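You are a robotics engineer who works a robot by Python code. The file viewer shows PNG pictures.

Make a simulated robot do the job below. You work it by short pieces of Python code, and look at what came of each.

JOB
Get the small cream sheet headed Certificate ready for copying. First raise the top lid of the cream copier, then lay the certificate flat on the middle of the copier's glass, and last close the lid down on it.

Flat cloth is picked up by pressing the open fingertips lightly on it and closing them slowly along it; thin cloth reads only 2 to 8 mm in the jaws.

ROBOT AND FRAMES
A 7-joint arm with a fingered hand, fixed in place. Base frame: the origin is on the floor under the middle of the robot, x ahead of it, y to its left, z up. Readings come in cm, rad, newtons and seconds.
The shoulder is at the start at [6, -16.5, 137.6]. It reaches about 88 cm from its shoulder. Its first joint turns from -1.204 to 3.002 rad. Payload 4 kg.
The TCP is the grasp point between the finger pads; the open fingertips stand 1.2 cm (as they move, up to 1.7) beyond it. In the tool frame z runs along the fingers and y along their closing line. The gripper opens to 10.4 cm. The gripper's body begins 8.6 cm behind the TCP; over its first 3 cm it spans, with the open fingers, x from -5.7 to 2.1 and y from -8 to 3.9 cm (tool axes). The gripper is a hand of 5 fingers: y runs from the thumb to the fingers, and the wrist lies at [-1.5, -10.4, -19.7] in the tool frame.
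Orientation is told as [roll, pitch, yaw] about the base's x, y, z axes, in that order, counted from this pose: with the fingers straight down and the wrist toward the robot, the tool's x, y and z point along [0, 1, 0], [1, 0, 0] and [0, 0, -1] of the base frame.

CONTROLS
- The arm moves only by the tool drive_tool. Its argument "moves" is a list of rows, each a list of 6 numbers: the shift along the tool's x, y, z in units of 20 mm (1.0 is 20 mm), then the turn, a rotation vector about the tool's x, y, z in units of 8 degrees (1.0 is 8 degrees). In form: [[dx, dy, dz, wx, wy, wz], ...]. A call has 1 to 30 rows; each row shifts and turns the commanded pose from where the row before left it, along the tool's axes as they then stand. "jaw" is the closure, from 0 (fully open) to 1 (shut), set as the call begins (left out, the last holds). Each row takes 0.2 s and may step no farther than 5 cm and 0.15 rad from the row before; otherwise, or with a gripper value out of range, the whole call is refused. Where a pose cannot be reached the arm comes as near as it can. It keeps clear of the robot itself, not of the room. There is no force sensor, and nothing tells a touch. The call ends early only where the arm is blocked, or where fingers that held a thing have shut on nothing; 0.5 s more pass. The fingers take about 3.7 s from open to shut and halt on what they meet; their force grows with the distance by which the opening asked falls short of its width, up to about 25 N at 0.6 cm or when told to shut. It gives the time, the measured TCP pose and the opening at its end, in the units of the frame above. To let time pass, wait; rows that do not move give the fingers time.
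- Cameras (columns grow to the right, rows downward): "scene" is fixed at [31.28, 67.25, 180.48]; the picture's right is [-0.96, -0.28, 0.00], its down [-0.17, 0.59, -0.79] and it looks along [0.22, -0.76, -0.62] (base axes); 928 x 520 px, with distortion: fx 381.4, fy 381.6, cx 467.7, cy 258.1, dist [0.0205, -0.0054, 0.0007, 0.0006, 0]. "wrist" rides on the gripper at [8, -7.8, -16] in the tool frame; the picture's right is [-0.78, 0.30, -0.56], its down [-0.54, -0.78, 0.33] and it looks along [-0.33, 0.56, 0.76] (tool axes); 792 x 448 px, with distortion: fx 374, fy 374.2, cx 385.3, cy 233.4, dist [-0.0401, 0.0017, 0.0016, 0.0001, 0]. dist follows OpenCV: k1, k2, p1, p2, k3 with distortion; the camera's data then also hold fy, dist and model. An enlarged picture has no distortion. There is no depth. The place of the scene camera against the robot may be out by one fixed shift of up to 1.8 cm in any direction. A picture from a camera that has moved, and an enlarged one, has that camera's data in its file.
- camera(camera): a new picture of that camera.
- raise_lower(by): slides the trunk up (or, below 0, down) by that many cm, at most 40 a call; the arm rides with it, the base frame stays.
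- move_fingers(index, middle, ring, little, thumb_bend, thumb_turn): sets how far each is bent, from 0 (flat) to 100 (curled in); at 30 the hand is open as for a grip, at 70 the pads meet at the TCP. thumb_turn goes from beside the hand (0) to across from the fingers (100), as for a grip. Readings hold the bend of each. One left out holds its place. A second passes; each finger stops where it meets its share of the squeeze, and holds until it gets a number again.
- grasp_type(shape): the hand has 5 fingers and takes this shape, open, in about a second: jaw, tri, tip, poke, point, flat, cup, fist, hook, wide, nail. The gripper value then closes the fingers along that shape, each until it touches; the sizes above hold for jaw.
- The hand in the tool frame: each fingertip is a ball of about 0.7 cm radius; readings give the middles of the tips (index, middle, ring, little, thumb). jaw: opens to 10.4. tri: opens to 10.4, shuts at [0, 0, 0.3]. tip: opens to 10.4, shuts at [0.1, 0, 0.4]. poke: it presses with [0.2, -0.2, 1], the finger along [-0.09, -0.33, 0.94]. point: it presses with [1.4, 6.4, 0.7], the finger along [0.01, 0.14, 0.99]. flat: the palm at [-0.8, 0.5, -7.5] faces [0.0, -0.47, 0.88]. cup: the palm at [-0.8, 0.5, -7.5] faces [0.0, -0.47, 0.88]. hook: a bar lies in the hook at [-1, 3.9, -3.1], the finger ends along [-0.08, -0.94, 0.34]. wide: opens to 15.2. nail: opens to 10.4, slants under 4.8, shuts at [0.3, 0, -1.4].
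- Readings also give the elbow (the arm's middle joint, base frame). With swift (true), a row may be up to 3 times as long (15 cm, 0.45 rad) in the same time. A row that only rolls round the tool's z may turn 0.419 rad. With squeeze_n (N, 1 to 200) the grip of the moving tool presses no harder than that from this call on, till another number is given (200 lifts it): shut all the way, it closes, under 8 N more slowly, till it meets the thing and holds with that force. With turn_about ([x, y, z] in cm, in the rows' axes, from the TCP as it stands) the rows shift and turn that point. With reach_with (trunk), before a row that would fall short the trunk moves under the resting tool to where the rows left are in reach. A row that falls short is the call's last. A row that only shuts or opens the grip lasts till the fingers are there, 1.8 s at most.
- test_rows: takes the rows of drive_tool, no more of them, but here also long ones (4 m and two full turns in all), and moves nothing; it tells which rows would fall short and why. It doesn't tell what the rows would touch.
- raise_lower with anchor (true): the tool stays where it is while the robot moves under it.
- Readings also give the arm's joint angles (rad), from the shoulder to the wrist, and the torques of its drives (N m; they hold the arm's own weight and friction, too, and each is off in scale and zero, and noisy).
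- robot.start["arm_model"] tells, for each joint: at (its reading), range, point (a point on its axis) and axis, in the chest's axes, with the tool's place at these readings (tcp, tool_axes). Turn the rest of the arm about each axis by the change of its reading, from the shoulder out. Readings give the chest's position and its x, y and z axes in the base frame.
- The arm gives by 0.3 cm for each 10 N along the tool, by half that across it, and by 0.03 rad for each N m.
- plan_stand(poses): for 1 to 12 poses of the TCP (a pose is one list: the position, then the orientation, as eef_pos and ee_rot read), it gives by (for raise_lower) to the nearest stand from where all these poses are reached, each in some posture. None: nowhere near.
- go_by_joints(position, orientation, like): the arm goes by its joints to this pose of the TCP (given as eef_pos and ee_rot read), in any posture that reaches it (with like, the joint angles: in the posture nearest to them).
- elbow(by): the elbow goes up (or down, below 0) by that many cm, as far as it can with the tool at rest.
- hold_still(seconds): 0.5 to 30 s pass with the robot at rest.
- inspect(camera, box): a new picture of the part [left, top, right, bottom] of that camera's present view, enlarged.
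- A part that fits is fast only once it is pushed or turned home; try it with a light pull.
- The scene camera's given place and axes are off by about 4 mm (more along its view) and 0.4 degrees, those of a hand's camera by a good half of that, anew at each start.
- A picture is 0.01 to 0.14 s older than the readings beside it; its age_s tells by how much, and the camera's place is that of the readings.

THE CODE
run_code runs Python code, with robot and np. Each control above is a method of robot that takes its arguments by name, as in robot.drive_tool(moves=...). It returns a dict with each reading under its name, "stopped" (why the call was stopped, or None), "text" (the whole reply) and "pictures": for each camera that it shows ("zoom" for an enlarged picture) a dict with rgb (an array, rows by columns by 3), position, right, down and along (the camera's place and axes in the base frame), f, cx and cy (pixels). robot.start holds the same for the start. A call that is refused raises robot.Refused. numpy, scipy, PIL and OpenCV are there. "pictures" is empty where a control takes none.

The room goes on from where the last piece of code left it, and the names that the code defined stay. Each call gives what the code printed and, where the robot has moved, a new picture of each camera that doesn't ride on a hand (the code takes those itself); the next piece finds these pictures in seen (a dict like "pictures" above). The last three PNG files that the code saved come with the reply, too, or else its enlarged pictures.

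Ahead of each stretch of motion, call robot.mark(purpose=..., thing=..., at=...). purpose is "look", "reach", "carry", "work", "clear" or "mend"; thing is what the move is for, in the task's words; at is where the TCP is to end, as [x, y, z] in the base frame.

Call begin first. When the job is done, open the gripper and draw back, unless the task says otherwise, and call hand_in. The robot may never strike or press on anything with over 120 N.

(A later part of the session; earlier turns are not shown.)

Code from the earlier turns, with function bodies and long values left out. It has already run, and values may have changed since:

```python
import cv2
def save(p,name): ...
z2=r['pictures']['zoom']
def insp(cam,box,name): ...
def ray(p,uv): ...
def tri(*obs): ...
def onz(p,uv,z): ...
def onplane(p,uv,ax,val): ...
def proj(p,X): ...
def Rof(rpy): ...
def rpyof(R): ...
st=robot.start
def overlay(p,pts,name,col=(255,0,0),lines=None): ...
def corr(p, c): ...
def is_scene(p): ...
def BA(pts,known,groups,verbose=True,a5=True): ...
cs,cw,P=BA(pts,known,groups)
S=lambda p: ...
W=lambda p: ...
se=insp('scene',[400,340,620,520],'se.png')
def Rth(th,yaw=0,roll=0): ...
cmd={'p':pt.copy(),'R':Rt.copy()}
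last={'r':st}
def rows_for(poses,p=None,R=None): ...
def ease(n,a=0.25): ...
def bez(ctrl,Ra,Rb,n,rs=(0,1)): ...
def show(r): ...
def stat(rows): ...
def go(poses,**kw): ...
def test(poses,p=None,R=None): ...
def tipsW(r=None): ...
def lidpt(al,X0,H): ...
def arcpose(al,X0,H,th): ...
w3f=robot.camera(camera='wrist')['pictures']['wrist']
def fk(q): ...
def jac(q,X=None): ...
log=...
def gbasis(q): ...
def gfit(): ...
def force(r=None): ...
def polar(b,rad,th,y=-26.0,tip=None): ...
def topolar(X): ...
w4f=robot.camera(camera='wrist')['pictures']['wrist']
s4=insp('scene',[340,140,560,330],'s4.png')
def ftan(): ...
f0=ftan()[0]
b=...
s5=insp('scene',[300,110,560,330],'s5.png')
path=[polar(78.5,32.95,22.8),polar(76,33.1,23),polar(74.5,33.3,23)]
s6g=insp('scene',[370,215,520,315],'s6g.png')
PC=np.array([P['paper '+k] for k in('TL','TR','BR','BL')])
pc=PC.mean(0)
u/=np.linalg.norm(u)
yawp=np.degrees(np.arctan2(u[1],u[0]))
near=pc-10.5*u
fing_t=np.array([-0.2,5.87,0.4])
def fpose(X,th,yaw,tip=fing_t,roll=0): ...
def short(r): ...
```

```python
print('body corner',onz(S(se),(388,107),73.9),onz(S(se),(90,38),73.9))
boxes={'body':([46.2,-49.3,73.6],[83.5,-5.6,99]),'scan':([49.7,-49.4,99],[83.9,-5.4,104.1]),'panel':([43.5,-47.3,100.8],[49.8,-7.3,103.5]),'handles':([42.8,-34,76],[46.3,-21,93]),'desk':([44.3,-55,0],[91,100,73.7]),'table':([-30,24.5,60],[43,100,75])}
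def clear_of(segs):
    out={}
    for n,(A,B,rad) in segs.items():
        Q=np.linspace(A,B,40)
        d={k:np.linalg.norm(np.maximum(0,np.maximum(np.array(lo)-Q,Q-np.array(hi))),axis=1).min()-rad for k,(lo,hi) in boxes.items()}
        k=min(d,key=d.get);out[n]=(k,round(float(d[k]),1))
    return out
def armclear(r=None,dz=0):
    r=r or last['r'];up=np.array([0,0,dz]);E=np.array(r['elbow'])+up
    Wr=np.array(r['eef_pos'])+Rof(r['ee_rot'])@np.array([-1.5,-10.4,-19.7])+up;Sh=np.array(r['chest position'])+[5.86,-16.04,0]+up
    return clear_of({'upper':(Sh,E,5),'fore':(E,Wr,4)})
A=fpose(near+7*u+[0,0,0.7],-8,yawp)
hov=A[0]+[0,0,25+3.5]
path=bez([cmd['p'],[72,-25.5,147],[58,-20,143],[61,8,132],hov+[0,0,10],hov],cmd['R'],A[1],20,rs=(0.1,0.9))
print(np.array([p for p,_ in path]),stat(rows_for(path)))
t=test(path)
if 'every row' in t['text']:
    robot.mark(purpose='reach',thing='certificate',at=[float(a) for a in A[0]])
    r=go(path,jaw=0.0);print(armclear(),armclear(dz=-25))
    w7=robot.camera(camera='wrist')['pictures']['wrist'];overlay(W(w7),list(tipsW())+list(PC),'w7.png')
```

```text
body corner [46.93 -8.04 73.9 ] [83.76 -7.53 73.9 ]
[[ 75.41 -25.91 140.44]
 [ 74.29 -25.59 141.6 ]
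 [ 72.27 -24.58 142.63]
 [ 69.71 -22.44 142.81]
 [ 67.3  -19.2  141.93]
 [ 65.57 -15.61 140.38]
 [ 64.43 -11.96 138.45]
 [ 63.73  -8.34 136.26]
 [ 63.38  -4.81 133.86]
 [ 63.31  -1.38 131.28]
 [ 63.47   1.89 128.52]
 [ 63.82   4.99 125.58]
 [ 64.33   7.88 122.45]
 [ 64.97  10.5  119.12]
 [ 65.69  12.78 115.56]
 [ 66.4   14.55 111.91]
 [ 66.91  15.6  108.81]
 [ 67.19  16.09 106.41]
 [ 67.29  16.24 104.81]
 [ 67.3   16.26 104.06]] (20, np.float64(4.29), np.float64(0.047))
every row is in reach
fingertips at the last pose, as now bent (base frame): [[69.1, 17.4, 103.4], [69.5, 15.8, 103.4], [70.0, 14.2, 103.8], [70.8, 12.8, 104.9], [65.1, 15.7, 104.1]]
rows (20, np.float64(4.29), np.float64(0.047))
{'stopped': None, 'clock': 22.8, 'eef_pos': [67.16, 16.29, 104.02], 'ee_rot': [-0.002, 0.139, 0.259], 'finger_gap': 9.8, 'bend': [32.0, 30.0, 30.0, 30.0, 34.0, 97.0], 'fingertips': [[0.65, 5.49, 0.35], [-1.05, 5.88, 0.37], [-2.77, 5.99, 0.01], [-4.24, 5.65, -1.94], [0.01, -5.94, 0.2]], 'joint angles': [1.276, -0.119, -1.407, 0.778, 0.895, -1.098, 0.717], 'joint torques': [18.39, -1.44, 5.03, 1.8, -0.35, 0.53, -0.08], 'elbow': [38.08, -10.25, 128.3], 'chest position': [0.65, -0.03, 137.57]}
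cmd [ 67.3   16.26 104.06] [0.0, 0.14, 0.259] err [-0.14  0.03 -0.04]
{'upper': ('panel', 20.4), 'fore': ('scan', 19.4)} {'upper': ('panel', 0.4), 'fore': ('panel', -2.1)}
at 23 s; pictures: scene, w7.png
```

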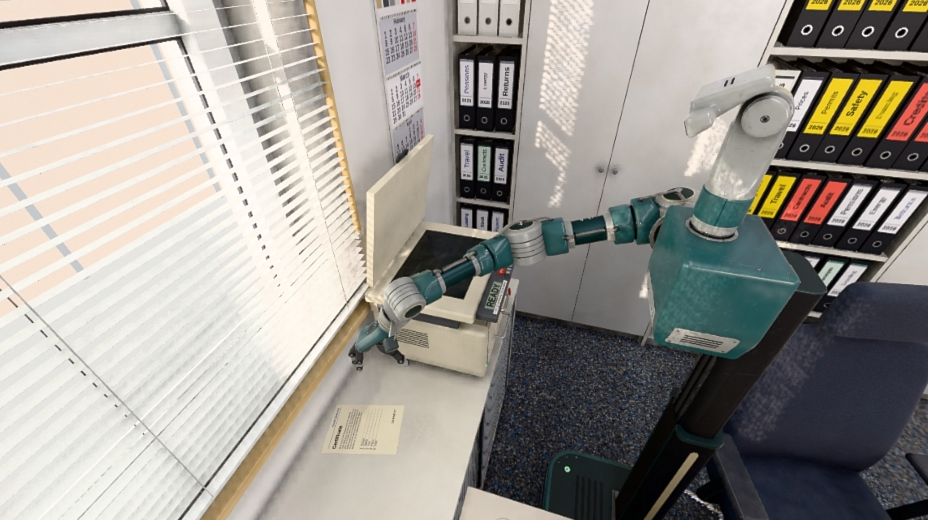

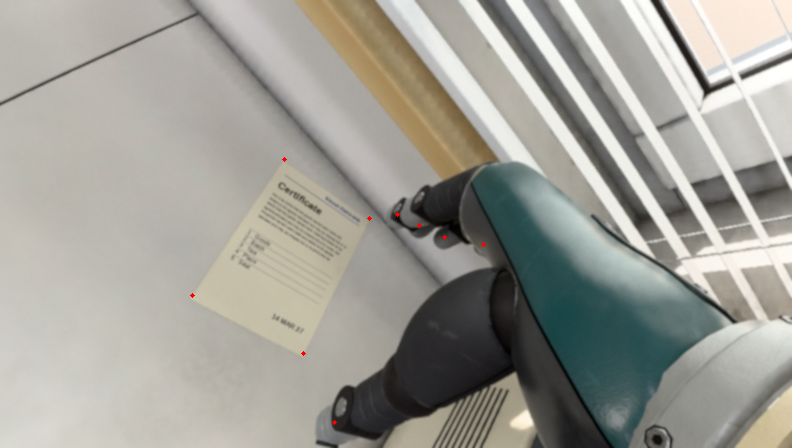

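```python
log.append((last['r']['joint angles'],last['r']['joint torques']));print(gfit())
WT=np.array([-1.5,-10.4,-19.7])
def elbow_at(Sh,Wr,sw):
    d=Wr-Sh;L=np.linalg.norm(d);d=d/L;a=(34.06**2-32.07**2+L*L)/(2*L);h=np.sqrt(max(0,34.06**2-a*a))
    dn=np.array([0,0,-1.])+d*d[2];dn/=np.linalg.norm(dn);rt=np.cross(dn,d)
    return Sh+a*d+h*(np.cos(np.radians(sw))*dn+np.sin(np.radians(sw))*rt)
def swivel(r=None):
    r=r or last['r'];Wr=np.array(r['eef_pos'])+Rof(r['ee_rot'])@WT;Sh=np.array(r['chest position'])+[5.86,-16.04,0]
    sw=np.arange(-180,180);d=[np.linalg.norm(elbow_at(Sh,Wr,s)-r['elbow']) for s in sw];return int(sw[np.argmin(d)]),round(min(d),2)
print(swivel(),swivel(st))
for dz in(20,25,30,35,40,45):
    Sh=np.array([6.5,-16.1,137.6-dz])
    for sw in(10,25,40,55,70,140,165):
        o=[]
        for s in(0,4,8,12,16,20,24,28.7):
            p,Q=fpose(near+(7-s)*u+[0,0,0.7],-8,yawp);Wr=p+Q@WT;E=elbow_at(Sh,Wr,sw)
            c=clear_of({'u':(Sh,E,5),'f':(E,Wr,4)});o.append(min(c['u'][1],c['f'][1]))
            if s==0:E0=E;j2=-np.arcsin((E[1]-Sh[1])/34.06)
        print(dz,sw,E0,round(j2,2),o)
```

```text
(array([2.77, 0.83, 1.04]), array([[-0.28,  1.36,  0.66, -1.82,  0.01,  0.16, -0.04],
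       [ 0.32,  0.95,  0.26,  0.38,  0.08, -0.02, -0.1 ],
       [-1.04,  0.67,  0.42, -0.46,  0.04, -0.12, -0.02],
       [-0.78,  0.57,  0.49, -0.27, -0.01,  0.1 , -0.08]]))
(74, np.float64(0.86)) (93, np.float64(0.31))
20 10 [ 32.92  -3.24 100.38] -0.39 [4.8, 5.0, 5.6, 6.6, 7.9, 9.3, 11.1, 13.3]
20 25 [ 33.88  -4.65 100.89] -0.34 [3.6, 3.1, 3.7, 4.8, 6.3, 8.1, 10.3, 12.8]
20 40 [ 34.86  -5.82 101.79] -0.31 [2.3, 1.4, 1.8, 2.9, 4.6, 6.7, 9.0, 11.5]
20 55 [ 35.81  -6.68 103.03] -0.28 [1.3, -0.4, 0.1, 1.3, 3.0, 4.8, 6.9, 9.6]
20 70 [ 36.65  -7.16 104.52] -0.27 [0.5, -2.2, -2.2, -1.1, 0.5, 2.4, 4.5, 6.0]
20 140 [ 37.86  -4.21 111.66] -0.36 [4.4, 3.9, 4.0, 4.5, 4.4, 4.5, 5.3, 6.8]
20 165 [ 37.01  -1.7  112.95] -0.44 [6.3, 6.9, 7.3, 7.9, 8.4, 8.6, 9.3, 10.9]
25 10 [33.   -3.75 95.12] -0.37 [4.4, 4.8, 5.5, 6.5, 7.7, 9.3, 11.0, 13.3]
25 25 [34.3  -5.78 95.85] -0.31 [2.8, 2.7, 3.3, 4.4, 6.0, 7.9, 10.1, 12.9]
25 40 [35.61 -7.48 97.16] -0.26 [1.3, 0.7, 1.2, 2.4, 4.1, 6.3, 8.7, 11.7]
25 55 [36.83 -8.75 98.95] -0.22 [0.0, -1.0, -0.5, 0.7, 2.5, 4.7, 6.8, 8.0]
25 70 [ 37.88  -9.51 101.11] -0.19 [-1.5, -2.2, -1.9, -0.6, 1.1, 2.7, 3.6, 4.1]
25 140 [ 38.91  -5.7  111.43] -0.31 [3.2, 3.1, 3.3, 3.7, 3.6, 4.0, 4.9, 6.6]
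25 165 [ 37.59  -2.21 113.29] -0.42 [6.0, 6.6, 7.1, 7.7, 8.0, 8.3, 9.2, 10.9]
30 10 [33.54 -3.78 90.96] -0.37 [4.2, 4.6, 5.3, 6.3, 7.6, 9.2, 11.0, 13.3]
30 25 [35.01 -6.17 91.83] -0.3 [2.3, 2.2, 2.9, 4.1, 5.6, 7.6, 9.8, 12.9]
30 40 [36.43 -8.22 93.38] -0.23 [0.5, 0.1, 0.7, 1.9, 3.7, 5.8, 8.3, 10.6]
30 55 [37.71 -9.79 95.52] -0.19 [-1.0, -1.6, -1.1, 0.2, 2.0, 4.2, 5.2, 6.2]
30 70 [ 38.76 -10.76  98.08] -0.16 [-2.0, -2.9, -2.4, -1.1, 0.8, 1.3, 1.9, 2.5]
30 140 [ 39.14  -6.77 110.36] -0.28 [2.0, 2.4, 2.8, 2.8, 2.9, 3.5, 4.7, 6.6]
30 165 [ 37.45  -2.77 112.57] -0.4 [5.6, 6.1, 6.7, 7.4, 7.5, 8.0, 9.1, 10.9]
35 10 [34.34 -3.53 87.52] -0.38 [4.1, 4.5, 5.2, 6.2, 7.5, 9.0, 10.9, 13.3]
35 25 [35.85 -6.16 88.47] -0.3 [1.9, 1.9, 2.6, 3.7, 5.2, 7.2, 9.4, 12.5]
35 40 [37.27 -8.44 90.17] -0.23 [-0.0, -0.4, 0.2, 1.4, 3.1, 5.3, 7.0, 8.2]
35 55 [ 38.49 -10.22  92.5 ] -0.17 [-1.6, -2.2, -1.6, -0.3, 1.5, 2.7, 3.5, 4.3]
35 70 [ 39.43 -11.38  95.31] -0.14 [-2.6, -3.3, -2.8, -1.5, -0.3, 0.3, 0.8, 1.2]
35 140 [ 38.9   -7.56 108.73] -0.25 [0.6, 1.2, 1.6, 1.7, 2.1, 3.1, 4.6, 6.8]
35 165 [ 36.9   -3.33 111.15] -0.38 [4.8, 5.8, 6.4, 6.7, 7.0, 7.8, 9.0, 11.1]
40 10 [35.23 -3.13 84.7 ] -0.39 [4.0, 4.4, 5.1, 6.0, 7.3, 8.9, 10.8, 13.3]
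40 25 [36.72 -5.87 85.68] -0.31 [1.7, 1.6, 2.2, 3.3, 4.8, 6.7, 8.9, 11.2]
40 40 [38.05 -8.28 87.44] -0.23 [-0.3, -0.7, -0.2, 0.9, 2.6, 4.6, 5.2, 6.0]
40 55 [ 39.14 -10.21  89.85] -0.17 [-1.9, -2.5, -2.0, -0.8, 0.8, 1.2, 1.8, 2.4]
40 70 [ 39.9  -11.52  92.75] -0.13 [-2.9, -3.7, -3.1, -1.8, -1.1, -0.7, -0.3, 0.0]
40 140 [ 38.35  -8.12 106.64] -0.24 [-0.6, -0.2, 0.3, 0.8, 1.6, 3.0, 4.8, 7.3]
40 165 [ 36.11  -3.86 109.14] -0.37 [3.9, 4.8, 5.5, 5.9, 6.6, 7.6, 9.0, 11.3]
45 10 [36.09 -2.63 82.45] -0.41 [3.9, 4.3, 4.9, 5.6, 6.6, 8.0, 9.8, 12.0]
45 25 [37.5  -5.38 83.42] -0.32 [1.6, 1.4, 1.9, 2.9, 4.3, 6.0, 7.3, 8.4]
45 40 [38.69 -7.84 85.15] -0.25 [-0.4, -0.9, -0.5, 0.5, 2.0, 3.6, 4.1, 4.8]
45 55 [39.59 -9.83 87.53] -0.19 [-2.0, -2.7, -2.3, -1.1, -0.0, -0.0, 0.2, 0.6]
45 70 [ 40.14 -11.24  90.4 ] -0.14 [-3.0, -3.6, -3.3, -2.0, -1.8, -1.5, -1.2, -1.0]
45 140 [ 37.62  -8.41 104.1 ] -0.23 [-0.8, -1.3, -0.7, 0.1, 1.4, 3.1, 5.2, 8.0]
45 165 [ 35.23  -4.29 106.57] -0.35 [3.3, 3.9, 4.6, 5.4, 6.3, 7.5, 9.2, 11.7]
at 23 s; pictures: none, as the robot has not moved
```

```python
robot.mark(purpose='reach',thing='certificate',at=[float(a) for a in A[0]])
r=robot.elbow(by=-7.5);show(r);print(r['text'][:200]);print(swivel(),armclear(dz=-22))
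c=armclear(dz=-22)
if min(c['upper'][1],c['fore'][1])>2.5:
    r=robot.raise_lower(by=-22);cmd['p']=cmd['p']+[0,0,-22];show(r);print(swivel(),armclear(),tipsW())
    w8=robot.camera(camera='wrist')['pictures']['wrist'];overlay(W(w8),list(tipsW())+list(PC),'w8.png')
    s8=insp('scene',[300,300,560,470],'s8.png');overlay(S(s8),list(tipsW())+list(PC),'s8.png')
```

```text
{'stopped': None, 'clock': 24.7, 'eef_pos': [67.16, 16.3, 104.03], 'ee_rot': [0.0, 0.141, 0.259], 'finger_gap': 9.8, 'bend': [32.0, 30.0, 30.0, 30.0, 34.0, 97.0], 'fingertips': [[0.65, 5.49, 0.35], [-1.05, 5.88, 0.37], [-2.77, 5.99, 0.01], [-4.24, 5.65, -1.94], [0.01, -5.94, 0.2]], 'joint angles': [0.958, -0.358, -0.435, 0.773, 0.01, -1.281, 0.314], 'joint torques': [17.41, -5.28, 0.8, 6.49, -0.22, 0.62, -0.01], 'elbow': [32.92, -3.54, 121.02], 'chest position': [0.61, 0.01, 137.57]}
cmd [ 67.3   16.26 104.06] [0.0, 0.14, 0.259] err [-0.14  0.04 -0.03]
clock: 24.7
eef_pos: [67.16, 16.3, 104.03]
ee_rot: [0.0, 0.141, 0.259]
finger_gap: 9.8
shape: jaw
bend: [32.0, 30.0, 30.0, 30.0, 34.0, 97.0]
fingertips: [[0.65, 5.49, 0.35], [-1.05, 5.88, 0.37], [-2.7
(8, np.float64(0.63)) {'upper': ('panel', 6.4), 'fore': ('body', 4.7)}
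{'stopped': None, 'clock': 27.7, 'eef_pos': [67.27, 16.23, 82.15], 'ee_rot': [-0.002, 0.139, 0.259], 'finger_gap': 9.8, 'bend': [32.0, 30.0, 30.0, 30.0, 34.0, 97.0], 'fingertips': [[0.65, 5.49, 0.35], [-1.05, 5.88, 0.37], [-2.77, 5.99, 0.01], [-4.24, 5.65, -1.94], [0.01, -5.94, 0.2]], 'joint angles': [0.962, -0.358, -0.433, 0.775, 0.009, -1.283, 0.314], 'joint torques': [18.6, -5.95, 1.21, 6.91, -0.19, 0.76, -0.08], 'elbow': [33.02, -3.89, 98.78], 'chest position': [0.39, -0.01, 115.6]}
cmd [67.3  16.26 82.06] [0.0, 0.14, 0.259] err [-0.03 -0.03  0.09]
(10, np.float64(0.27)) {'upper': ('panel', 6.2), 'fore': ('body', 4.4)} [[72.31 18.24 81.04]
 [73.12 16.69 80.97]
 [73.71 15.07 81.32]
 [74.02 13.64 83.3 ]
 [61.55 14.73 82.77]]
s8.png {'position': array([ 31.28,  67.25, 180.48]), 'right': array([-0.96, -0.28,  0.  ]), 'down': array([-0.17,  0.59, -0.79]), 'along': array([ 0.22, -0.76, -0.62]), 'f': 1172.3, 'cx': 579.2, 'cy': -128.2, 'age_s': 0.025} (518, 928, 3)
at 28 s; pictures: scene, w8.png, s8.png
```

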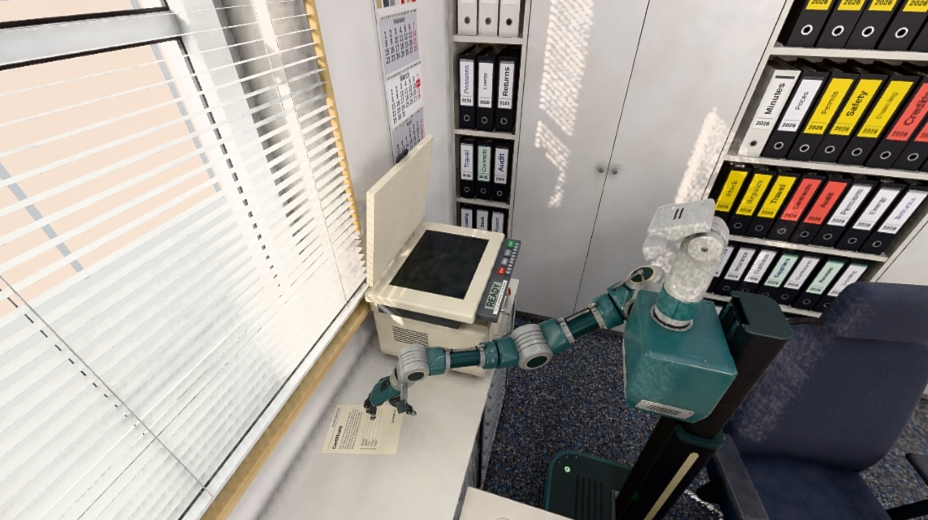

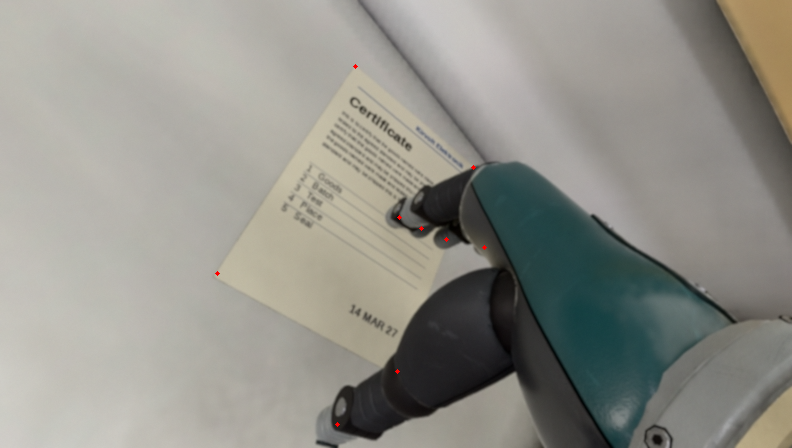

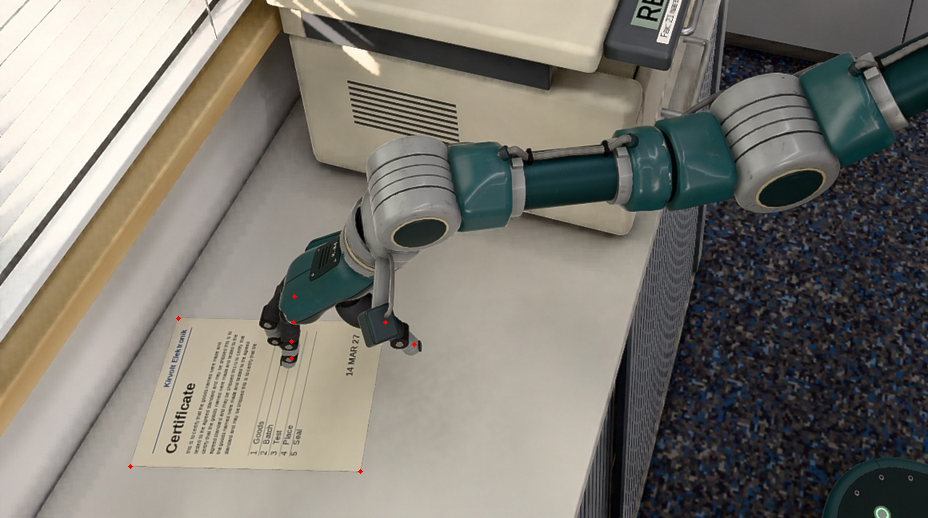

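```python
log.append((last['r']['joint angles'],last['r']['joint torques']))
r8=last['r']
w8a=insp('wrist',[190,50,480,380],'w8a.png');overlay(W(w8a),list(tipsW())+list(PC),'w8a.png');print([proj(W(w8a),c) for c in PC])
w8b=insp('wrist',[185,245,285,305],'w8b.png');print(proj(W(w8b),PC[3]))
w8c=insp('wrist',[320,50,490,180],'w8c.png');print(proj(W(w8c),PC[0]),proj(W(w8c),PC[1]))
```

```text
w8a.png {'position': array([59.94, 22.65, 98.81]), 'right': array([ 0.56, -0.65,  0.51]), 'down': array([-0.65, -0.73, -0.22]), 'along': array([ 0.52, -0.21, -0.83]), 'f': 496.8, 'cx': 464.8, 'cy': 249.6, 'age_s': 0.024} (447, 792, 3)
[array([424.72,  20.69]), array([582.61, 157.45]), array([481.18, 431.49]), array([237.82, 298.5 ])]
w8b.png {'position': array([59.93, 22.65, 98.81]), 'right': array([ 0.56, -0.65,  0.51]), 'down': array([-0.65, -0.73, -0.22]), 'along': array([ 0.52, -0.21, -0.83]), 'f': 2753.8, 'cx': 1513.0, 'cy': -85.0, 'age_s': 0.022} (447, 792, 3)
[255.65 185.23]
w8c.png {'position': array([59.93, 22.65, 98.81]), 'right': array([ 0.56, -0.65,  0.51]), 'down': array([-0.65, -0.73, -0.22]), 'along': array([ 0.52, -0.21, -0.83]), 'f': 1259.2, 'cx': 328.4, 'cy': 626.9, 'age_s': 0.019} (447, 792, 3)
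[227.13  46.54] [627.25 393.15]
at 31 s; pictures: w8a.png, w8b.png, w8c.png
```

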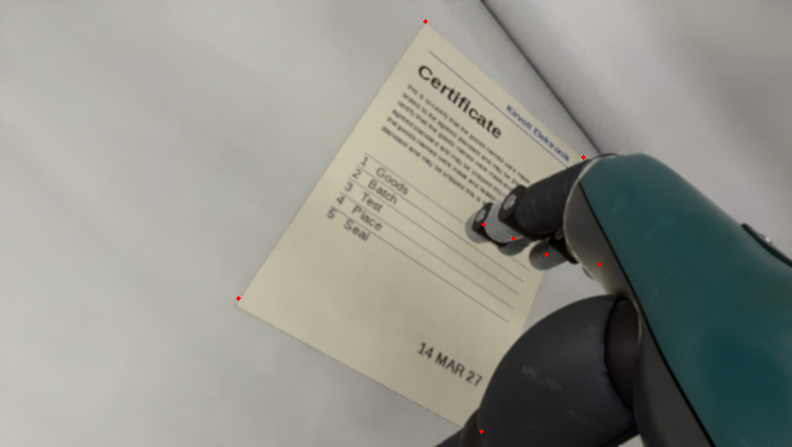

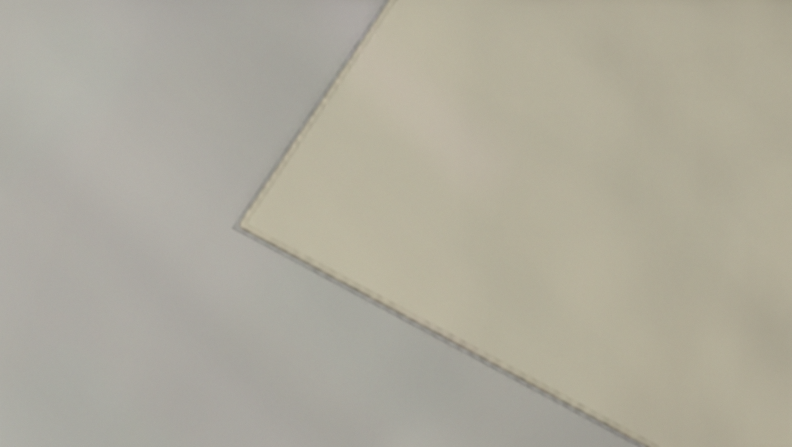

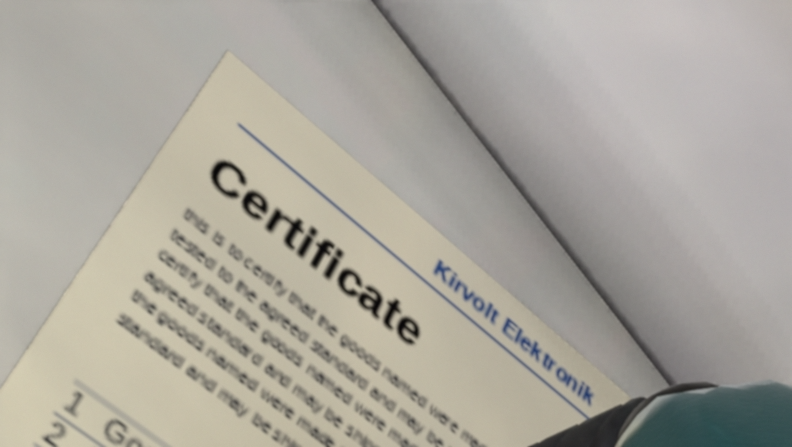

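```python
for z in(73.6,73.8,74.0,74.2,74.4):
    a=onz(W(w8b),(240,228),z);b=onz(W(w8c),(227,49),z);c=onz(W(w8b),(655,445),z);d=onz(W(w8a),(533,305),z)
    e=(b-a)/np.linalg.norm(b-a)
    print(z,a,b,np.linalg.norm(a-b),np.degrees(np.arccos(e@(c-a)/np.linalg.norm(c-a))),np.linalg.norm(np.cross(d-a,e)))
zp=74.0
fing_t=np.array([-0.2,5.7,0.37])
A=fpose(np.r_[(near+6.8*u)[:2],zp+0.7+0.15],-8,yawp)
path=bez([cmd['p'],A[0]],cmd['R'],A[1],6)
t=test(path)
if 'every row' in t['text']:
    robot.mark(purpose='reach',thing='certificate',at=[float(a) for a in A[0]])
    r=go(path);print(swivel(),armclear(),tipsW(),force(),force(r8))
    w9=robot.camera(camera='wrist')['pictures']['wrist'];overlay(W(w9),list(tipsW())+list(PC),'w9.png')
    s9=insp('scene',[345,405,410,450],'s9.png')
```

```text
73.6 [63.95 22.74 73.6 ] [84.57 28.24 73.6 ] 21.348578510951445 89.43469937791183 15.11432348161427
73.8 [63.91 22.74 73.8 ] [84.38 28.2  73.8 ] 21.178608275336984 89.43469940007245 14.99400881656047
74.0 [63.88 22.74 74.  ] [84.18 28.15 74.  ] 21.008638039722538 89.43469942259144 14.873694151506731
74.2 [63.85 22.73 74.2 ] [83.98 28.11 74.2 ] 20.838667804108088 89.43469944547786 14.753379486453053
74.4 [63.82 22.73 74.4 ] [83.79 28.06 74.4 ] 20.668697568493638 89.43469946874062 14.633064821399437
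every row is in reach
fingertips at the last pose, as now bent (base frame): [[72.1, 18.1, 74.9], [72.9, 16.6, 74.8], [73.5, 15.0, 75.2], [73.8, 13.5, 77.1], [61.4, 14.7, 76.6]]
rows (6, np.float64(1.27), np.float64(0.0))
{'stopped': None, 'clock': 34.5, 'eef_pos': [67.07, 16.07, 76.13], 'ee_rot': [-0.001, 0.139, 0.258], 'finger_gap': 9.8, 'bend': [32.0, 30.0, 30.0, 30.0, 34.0, 97.0], 'fingertips': [[0.65, 5.49, 0.35], [-1.05, 5.88, 0.37], [-2.77, 5.99, 0.01], [-4.24, 5.65, -1.94], [0.01, -5.94, 0.2]], 'joint angles': [0.986, -0.283, -0.73, 0.632, 0.243, -1.103, 0.44], 'joint torques': [17.6, -5.02, 2.18, 5.44, -0.17, 0.65, -0.04], 'elbow': [33.73, -5.76, 98.97], 'chest position': [0.28, -0.14, 115.65]}
cmd [67.11 16.21 76.06] [0.0, 0.14, 0.259] err [-0.04 -0.14  0.07]
(27, np.float64(0.2)) {'upper': ('panel', 5.1), 'fore': ('body', 3.0)} [[72.11 18.07 75.02]
 [72.92 16.53 74.95]
 [73.51 14.91 75.29]
 [73.82 13.47 77.27]
 [61.35 14.57 76.75]] (array([ 1.32,  1.02, -1.98]), array([-0.02, -0.28,  0.43, -0.16, -0.01,  0.  , -0.07])) (array([0.94, 0.62, 0.59]), array([-0.18, -0.47,  0.43, -0.02, -0.04,  0.01, -0.11]))
s9.png {'position': array([ 31.28,  67.25, 180.48]), 'right': array([-0.96, -0.28,  0.  ]), 'down': array([-0.17,  0.59, -0.79]), 'along': array([ 0.22, -0.76, -0.62]), 'f': 4434.1, 'cx': 1507.7, 'cy': -1698.3, 'age_s': 0.048} (518, 928, 3)
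at 35 s; pictures: scene, w9.png, s9.png
```

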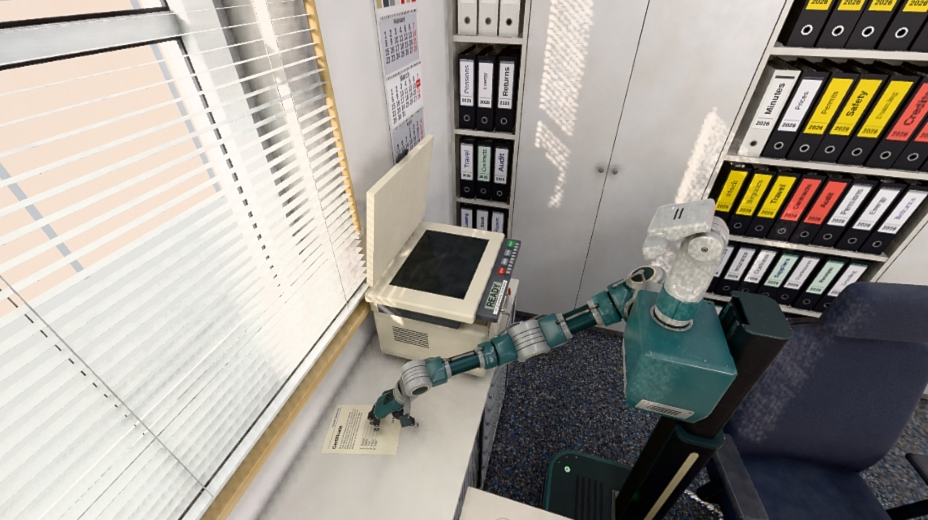

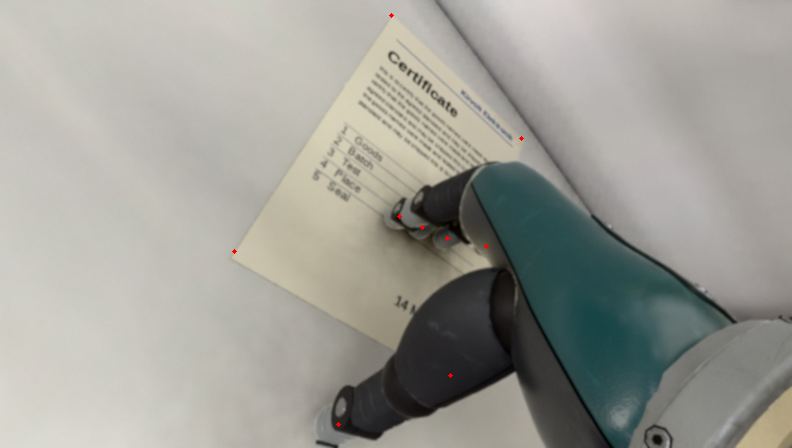

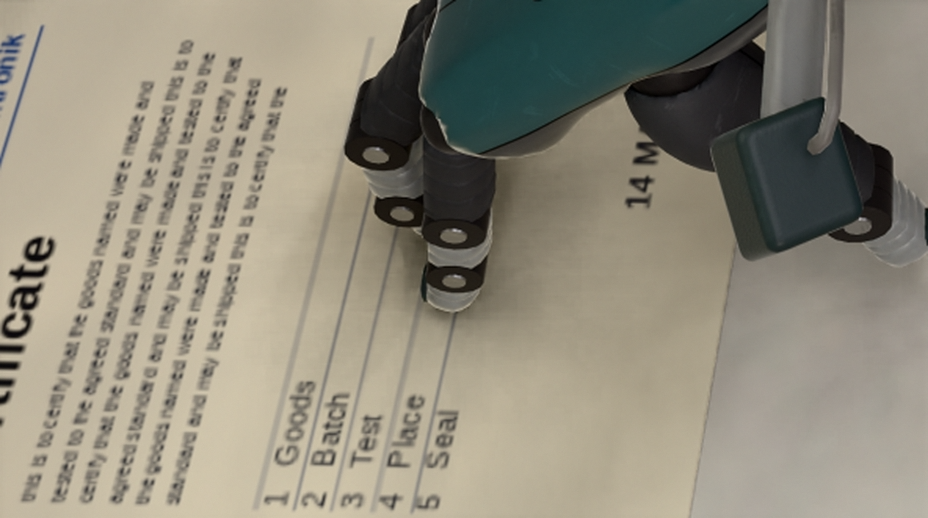

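```python
r9=last['r'];log.append((r9['joint angles'],r9['joint torques']))
F0=cmd['p']+cmd['R']@fing_t;print(F0)
def sm(x): x=np.clip(x,0,1);return x*x*(3-2*x)
xe=45.6
def dragpose(s,z,ymid=19.0,yend=12.0):
    L=F0[0]-xe
    y=F0[1]+(ymid-F0[1])*np.sin(np.pi/2*min(1,s/8))+(yend-ymid)*sm((s-8)/(L-8))
    return fpose([F0[0]-s,y,z],-8,yawp*(1-np.sin(np.pi/2*min(1,s/10))))
Sh=np.array([6.15,-16.2,115.65])
for ymid in(17.5,19):
  for sw in(30,45,60,75,90):
    o=[];dd=[];j=[]
    for s in(0,2,4,6,8,12,16,20,24,27):
        p,Q=dragpose(s,74.7,ymid);Wr=p+Q@WT;E=elbow_at(Sh,Wr,sw)
        c=clear_of({'u':(Sh,E,5),'f':(E,Wr,4)});o.append(min(c['u'][1],c['f'][1]));dd.append(round(float(np.linalg.norm(Wr-Sh)),1));j.append(round(float(-np.arcsin((E[1]-Sh[1])/34.06)),2))
    print(ymid,sw,o,j)
  print(dd)
```

```text
[72.57 17.45 74.9 ]
17.5 30 [2.8, 3.5, 4.4, 5.3, 6.2, 7.5, 8.7, 10.4, 12.6, 14.5] [-0.31, -0.28, -0.27, -0.25, -0.24, -0.18, -0.11, -0.04, 0.02, 0.05]
17.5 45 [1.4, 1.9, 2.7, 3.4, 4.1, 5.2, 6.5, 8.2, 9.7, 10.3] [-0.27, -0.23, -0.21, -0.19, -0.17, -0.11, -0.03, 0.04, 0.09, 0.12]
17.5 60 [0.1, 0.0, 0.4, 1.0, 1.6, 2.6, 3.7, 5.0, 5.5, 5.8] [-0.24, -0.2, -0.17, -0.15, -0.13, -0.07, 0.01, 0.08, 0.14, 0.15]
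17.5 75 [-0.7, -1.1, -1.0, -0.8, -0.6, -0.1, 0.8, 2.2, 2.6, 2.8] [-0.22, -0.18, -0.15, -0.13, -0.12, -0.05, 0.03, 0.09, 0.14, 0.14]
17.5 90 [-0.9, -1.5, -1.5, -1.5, -1.3, -1.2, -0.6, 0.3, 0.4, 0.4] [-0.23, -0.18, -0.16, -0.14, -0.12, -0.06, 0.01, 0.07, 0.1, 0.1]
[64.0, 62.5, 61.2, 59.9, 58.5, 55.2, 51.4, 47.6, 44.1, 41.9]
19 30 [2.8, 3.9, 5.1, 6.2, 7.0, 8.1, 9.1, 10.5, 12.6, 14.5] [-0.31, -0.3, -0.29, -0.29, -0.28, -0.21, -0.13, -0.05, 0.02, 0.05]
19 45 [1.4, 2.2, 3.2, 4.1, 4.9, 5.7, 6.7, 8.3, 9.7, 10.3] [-0.27, -0.25, -0.24, -0.23, -0.22, -0.15, -0.06, 0.03, 0.09, 0.12]
19 60 [0.1, 0.4, 1.1, 1.7, 2.1, 2.8, 3.9, 5.0, 5.4, 5.8] [-0.24, -0.22, -0.21, -0.2, -0.18, -0.1, -0.01, 0.07, 0.13, 0.15]
19 75 [-0.7, -0.6, -0.2, 0.1, 0.3, 0.3, 0.9, 2.1, 2.6, 2.8] [-0.22, -0.2, -0.19, -0.18, -0.16, -0.09, -0.0, 0.08, 0.13, 0.14]
19 90 [-0.9, -0.9, -0.7, -0.5, -0.4, -0.7, -0.5, 0.3, 0.4, 0.4] [-0.23, -0.2, -0.2, -0.19, -0.17, -0.1, -0.02, 0.05, 0.1, 0.1]
[64.0, 62.8, 61.7, 60.6, 59.4, 56.0, 52.0, 47.9, 44.1, 41.9]
at 35 s; pictures: none, as the robot has not moved
```

```python
zd=74.42
path=[dragpose(s,zd,18) for s in(0,1.2,3.5,6)]
robot.mark(purpose='work',thing='certificate',at=[float(a) for a in dragpose(27,zd,18)[0]])
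r=go(path);print(swivel(),armclear(),tipsW(),force())
w10=robot.camera(camera='wrist')['pictures']['wrist'];save(w10,'w10.png')
s10=insp('scene',[300,300,560,470],'s10.png')
```

```text
rows (4, np.float64(2.59), np.float64(0.087))
{'stopped': None, 'clock': 35.9, 'eef_pos': [60.91, 18.26, 75.92], 'ee_rot': [0.003, 0.126, 0.054], 'finger_gap': 9.79, 'bend': [32.0, 30.0, 30.0, 30.0, 34.0, 97.0], 'fingertips': [[0.65, 5.49, 0.35], [-1.05, 5.88, 0.37], [-2.77, 5.99, 0.01], [-4.24, 5.65, -1.94], [0.01, -5.94, 0.2]], 'joint angles': [0.92, -0.169, -1.061, 0.984, 0.291, -1.312, 0.934], 'joint torques': [13.82, -5.39, 3.26, 3.36, 0.18, -0.11, -0.15], 'elbow': [33.0, -9.32, 96.45], 'chest position': [0.37, 0.03, 115.74]}
cmd [60.81 17.87 75.63] [0.0, 0.14, 0.05] err [0.1  0.39 0.29]
(44, np.float64(0.53)) {'upper': ('panel', 6.4), 'fore': ('body', 4.1)} [[66.27 19.2  74.88]
 [66.74 17.52 74.81]
 [66.99 15.81 75.15]
 [66.98 14.34 77.12]
 [55.   17.95 76.47]] (array([-2.01,  0.14, -3.98]), array([ 0.12, -0.66,  0.6 , -0.58,  0.03, -0.01, -0.1 ]))
s10.png {'position': array([ 31.28,  67.25, 180.48]), 'right': array([-0.96, -0.28,  0.  ]), 'down': array([-0.17,  0.59, -0.79]), 'along': array([ 0.22, -0.76, -0.62]), 'f': 1172.3, 'cx': 579.2, 'cy': -128.2, 'age_s': 0.046} (518, 928, 3)
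at 36 s; pictures: scene, w10.png, s10.png
```

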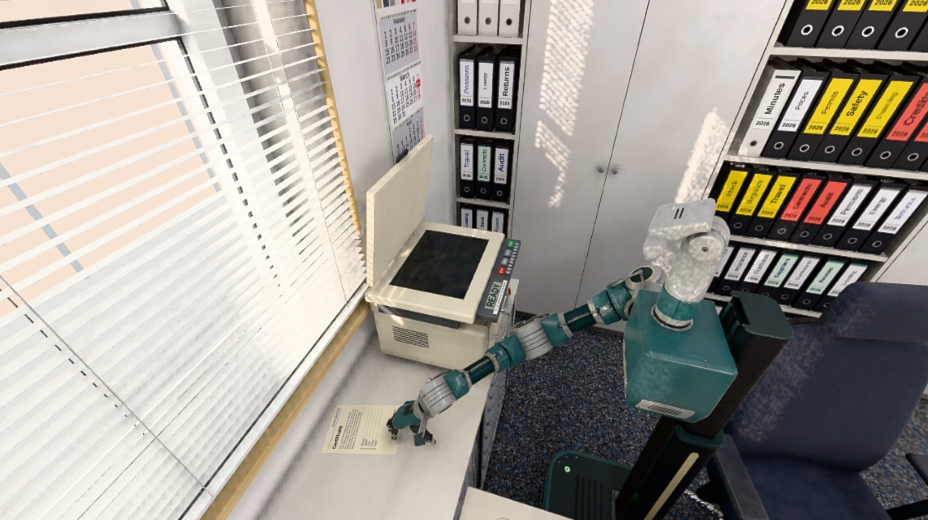

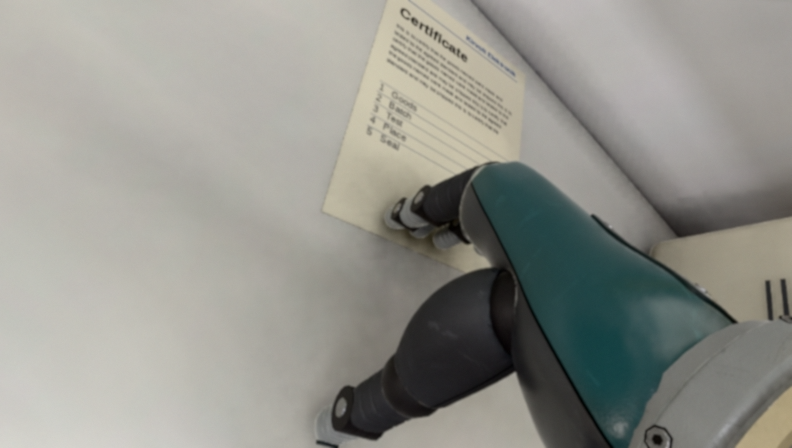

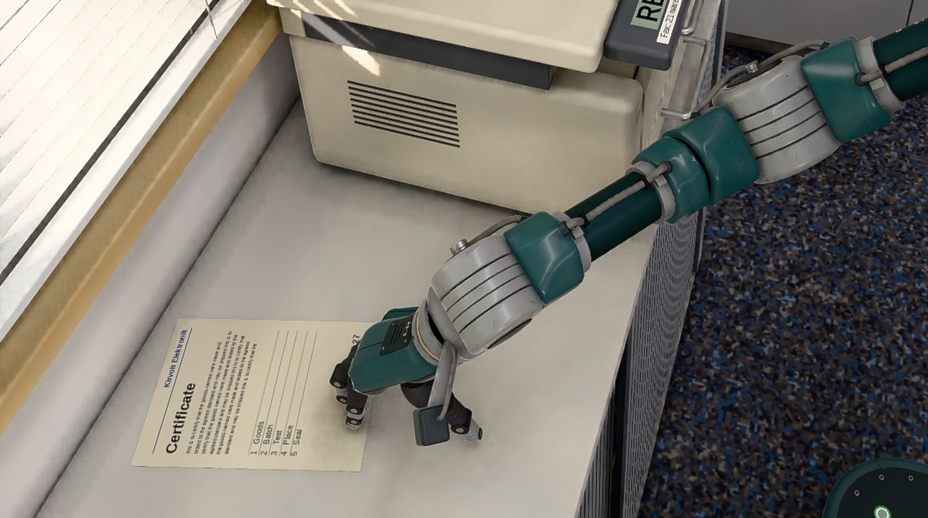

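```python
r10=last['r']
w10a=insp('wrist',[360,185,470,265],'w10a.png')
z2b=insp('scene',[300,380,500,500],'z2b.png')
s10a=insp('scene',[370,415,420,450],'s10a.png')
for z in(73.8,74.0,74.2):print(onz(W(w10),(322,211),z))
```

```text
w10a.png {'position': array([54.77, 25.88, 92.79]), 'right': array([ 0.41, -0.76,  0.51]), 'down': array([-0.78, -0.58, -0.23]), 'along': array([ 0.47, -0.31, -0.83]), 'f': 2085.5, 'cx': 229.6, 'cy': 270.6, 'age_s': 0.044} (447, 792, 3)
z2b.png {'position': array([ 31.28,  67.25, 180.48]), 'right': array([-0.96, -0.28,  0.  ]), 'down': array([-0.17,  0.59, -0.79]), 'along': array([ 0.22, -0.76, -0.62]), 'f': 1666.6, 'cx': 758.1, 'cy': -529.1, 'age_s': 0.032} (518, 928, 3)
s10a.png {'position': array([ 31.28,  67.25, 180.48]), 'right': array([-0.96, -0.28,  0.  ]), 'down': array([-0.17,  0.59, -0.79]), 'along': array([ 0.22, -0.76, -0.62]), 'f': 5708.3, 'cx': 1547.3, 'cy': -2335.3, 'age_s': 0.043} (518, 928, 3)
[64.   22.76 73.8 ]
[63.9  22.79 74.  ]
[63.8  22.82 74.2 ]
at 39 s; pictures: w10a.png, z2b.png, s10a.png
```

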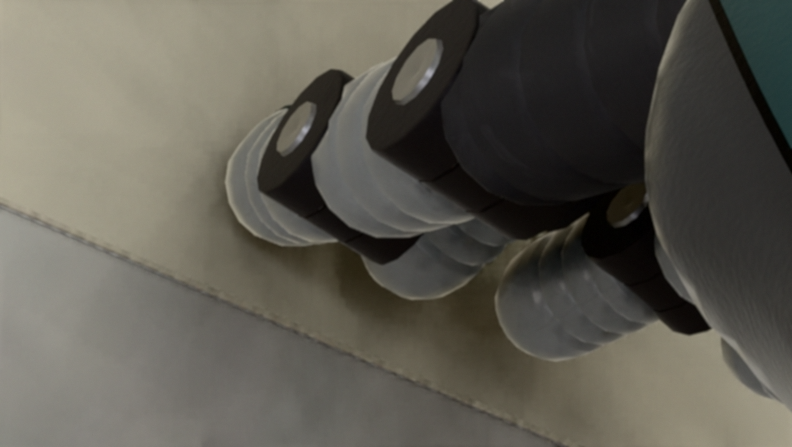

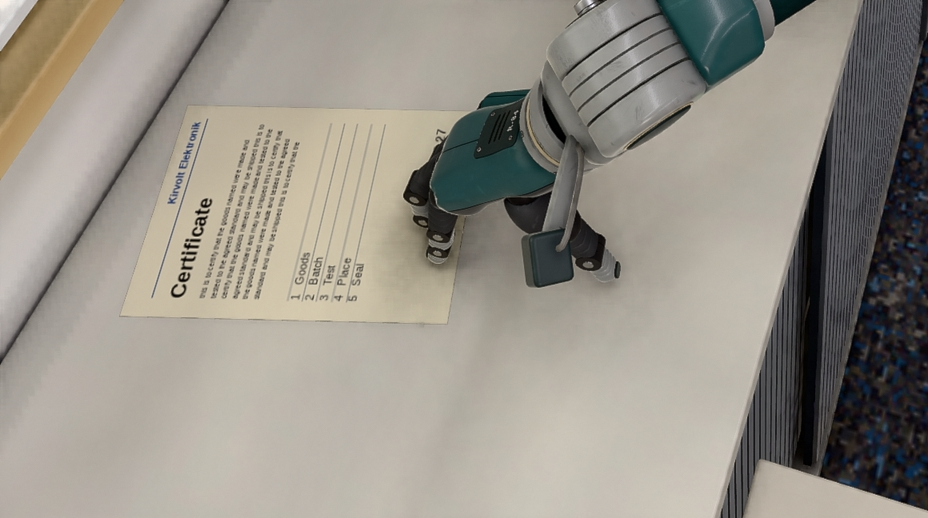

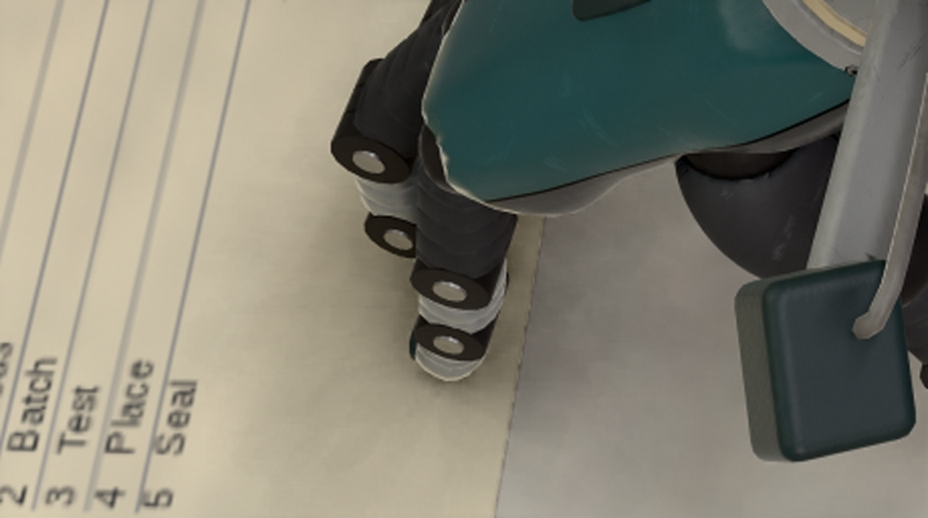

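```python
g=lambda p:cv2.cvtColor(np.array(p['rgb']).astype(np.uint8),cv2.COLOR_RGB2GRAY).astype(np.float32)
a,b=g(z2),g(z2b)
for (x0,y0,x1,y1) in[(160,190,280,310),(170,110,300,200),(280,240,380,335),(700,380,860,510)]:
    M=np.eye(2,3,dtype=np.float32)
    cc,M=cv2.findTransformECC(a[y0:y1,x0:x1],b[y0:y1,x0:x1],M,cv2.MOTION_TRANSLATION);print(cc,M[:,2])
for i in range(3):
    rr=robot.camera(camera='wrist');print(rr['text'][:900] if i==0 else '', rr.get('joint torques'),rr.get('eef_pos'))
print(gfit())
```

```text
0.9963222580914418 [0.11 0.06]
0.9892239911155488 [0.11 0.08]
0.9617477885387663 [0.06 0.1 ]
0.9994147518719031 [0.04 0.03]
taken None None
 None None
 None None
(array([2.74, 0.99, 0.94]), array([[-0.35,  1.37,  0.6 , -1.73, -0.02,  0.21, -0.04],
       [ 0.27,  0.95,  0.23,  0.3 ,  0.04,  0.04, -0.1 ],
       [-1.18,  0.67,  0.35, -0.48,  0.01, -0.04, -0.02],
       [-0.97,  0.61,  0.36, -0.32, -0.04,  0.14, -0.08],
       [ 0.63, -0.8 ,  0.48,  0.48, -0.03,  0.27, -0.08],
       [-0.56, -0.35,  0.36, -0.42,  0.04,  0.18, -0.04]]))
at 41 s; pictures: none, as the robot has not moved
```

```python
r=robot.hold_still(seconds=0.5);show(r);print(tipsW(),force())
print(w10['position'],w10a['position'])
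print('index ball',tri((W(w10a),(293,178)),(S(s10a),(451,347))))
print('paper BL',tri((W(w10),(322,211)),(S(z2b),(447,324))))
print([proj(W(w10a),t) for t in tipsW()[:3]],proj(S(s10a),tipsW()[0]))
```

```text
{'stopped': None, 'clock': 43.4, 'eef_pos': [60.88, 18.25, 75.97], 'ee_rot': [0.001, 0.129, 0.053], 'finger_gap': 9.8, 'bend': [32.0, 30.0, 30.0, 30.0, 34.0, 97.0], 'fingertips': [[0.65, 5.49, 0.35], [-1.05, 5.88, 0.37], [-2.77, 5.99, 0.01], [-4.24, 5.65, -1.94], [0.01, -5.94, 0.2]], 'joint angles': [0.923, -0.171, -1.061, 0.981, 0.295, -1.314, 0.932], 'joint torques': [13.71, -4.49, 3.14, 3.52, 0.02, 0.13, -0.04], 'elbow': [33.3, -8.99, 96.73], 'chest position': [0.35, 0.03, 115.74]}
cmd [60.81 17.87 75.63] [0.0, 0.14, 0.05] err [0.07 0.38 0.34]
[[66.24 19.19 74.92]
 [66.71 17.51 74.85]
 [66.96 15.8  75.19]
 [66.95 14.32 77.16]
 [54.97 17.95 76.54]] (array([-0.31,  0.72, -5.03]), array([-0.11, -0.05,  0.44, -0.15,  0.03,  0.  , -0.03]))
[54.74 25.8  92.79] [54.77 25.88 92.79]
index ball (array([66.69, 18.81, 73.79]), [0.15, 0.15])
paper BL (array([64.46, 22.61, 72.86]), [0.0, 0.0])
[array([292.83, 158.22]), array([420.04, 218.41]), array([557.17, 284.05])] [458.6  333.38]
at 43 s; pictures: scene
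```

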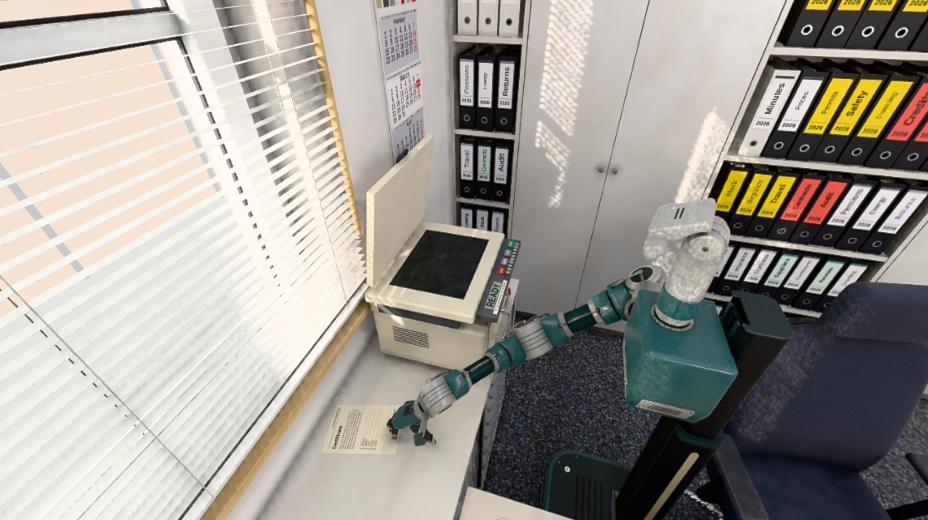

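```python
tgt=(cmd['p']+[0,0,-0.3],cmd['R'])
robot.mark(purpose='mend',thing='certificate',at=[float(a) for a in tgt[0]])
r=go([tgt]);print(swivel(),armclear(),tipsW(),force())
w11a=insp('wrist',[360,185,470,265],'w11a.png')
```

```text
rows (1, np.float64(0.3), np.float64(0.0))
{'stopped': None, 'clock': 44.1, 'eef_pos': [60.93, 18.28, 75.89], 'ee_rot': [0.004, 0.117, 0.054], 'finger_gap': 9.8, 'bend': [32.0, 30.0, 30.0, 30.0, 34.0, 97.0], 'fingertips': [[0.65, 5.49, 0.35], [-1.14, 5.75, 0.4], [-2.77, 5.99, 0.01], [-4.24, 5.65, -1.94], [0.01, -5.94, 0.2]], 'joint angles': [0.935, -0.161, -1.1, 0.981, 0.314, -1.299, 0.958], 'joint torques': [10.13, -2.03, 2.23, 1.11, 0.46, -0.29, -0.04], 'elbow': [33.31, -9.27, 96.48], 'chest position': [0.17, -0.16, 115.63]}
cmd [60.81 17.87 75.33] [0.0, 0.14, 0.05] err [0.12 0.41 0.56]
(45, np.float64(0.22)) {'upper': ('panel', 6.1), 'fore': ('body', 4.0)} [[66.3  19.22 74.9 ]
 [66.65 17.45 74.82]
 [67.02 15.84 75.17]
 [66.99 14.35 77.14]
 [55.02 17.97 76.38]] (array([ -0.05,   0.47, -12.42]), array([ 0.2 ,  0.55,  0.75, -0.26,  0.14,  0.02,  0.04]))
w11a.png {'position': array([54.64, 25.95, 92.77]), 'right': array([ 0.4 , -0.76,  0.52]), 'down': array([-0.78, -0.58, -0.24]), 'along': array([ 0.48, -0.31, -0.82]), 'f': 2085.5, 'cx': 229.6, 'cy': 270.6, 'age_s': 0.042} (447, 792, 3)
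at 44 s; pictures: scene, w11a.png
```

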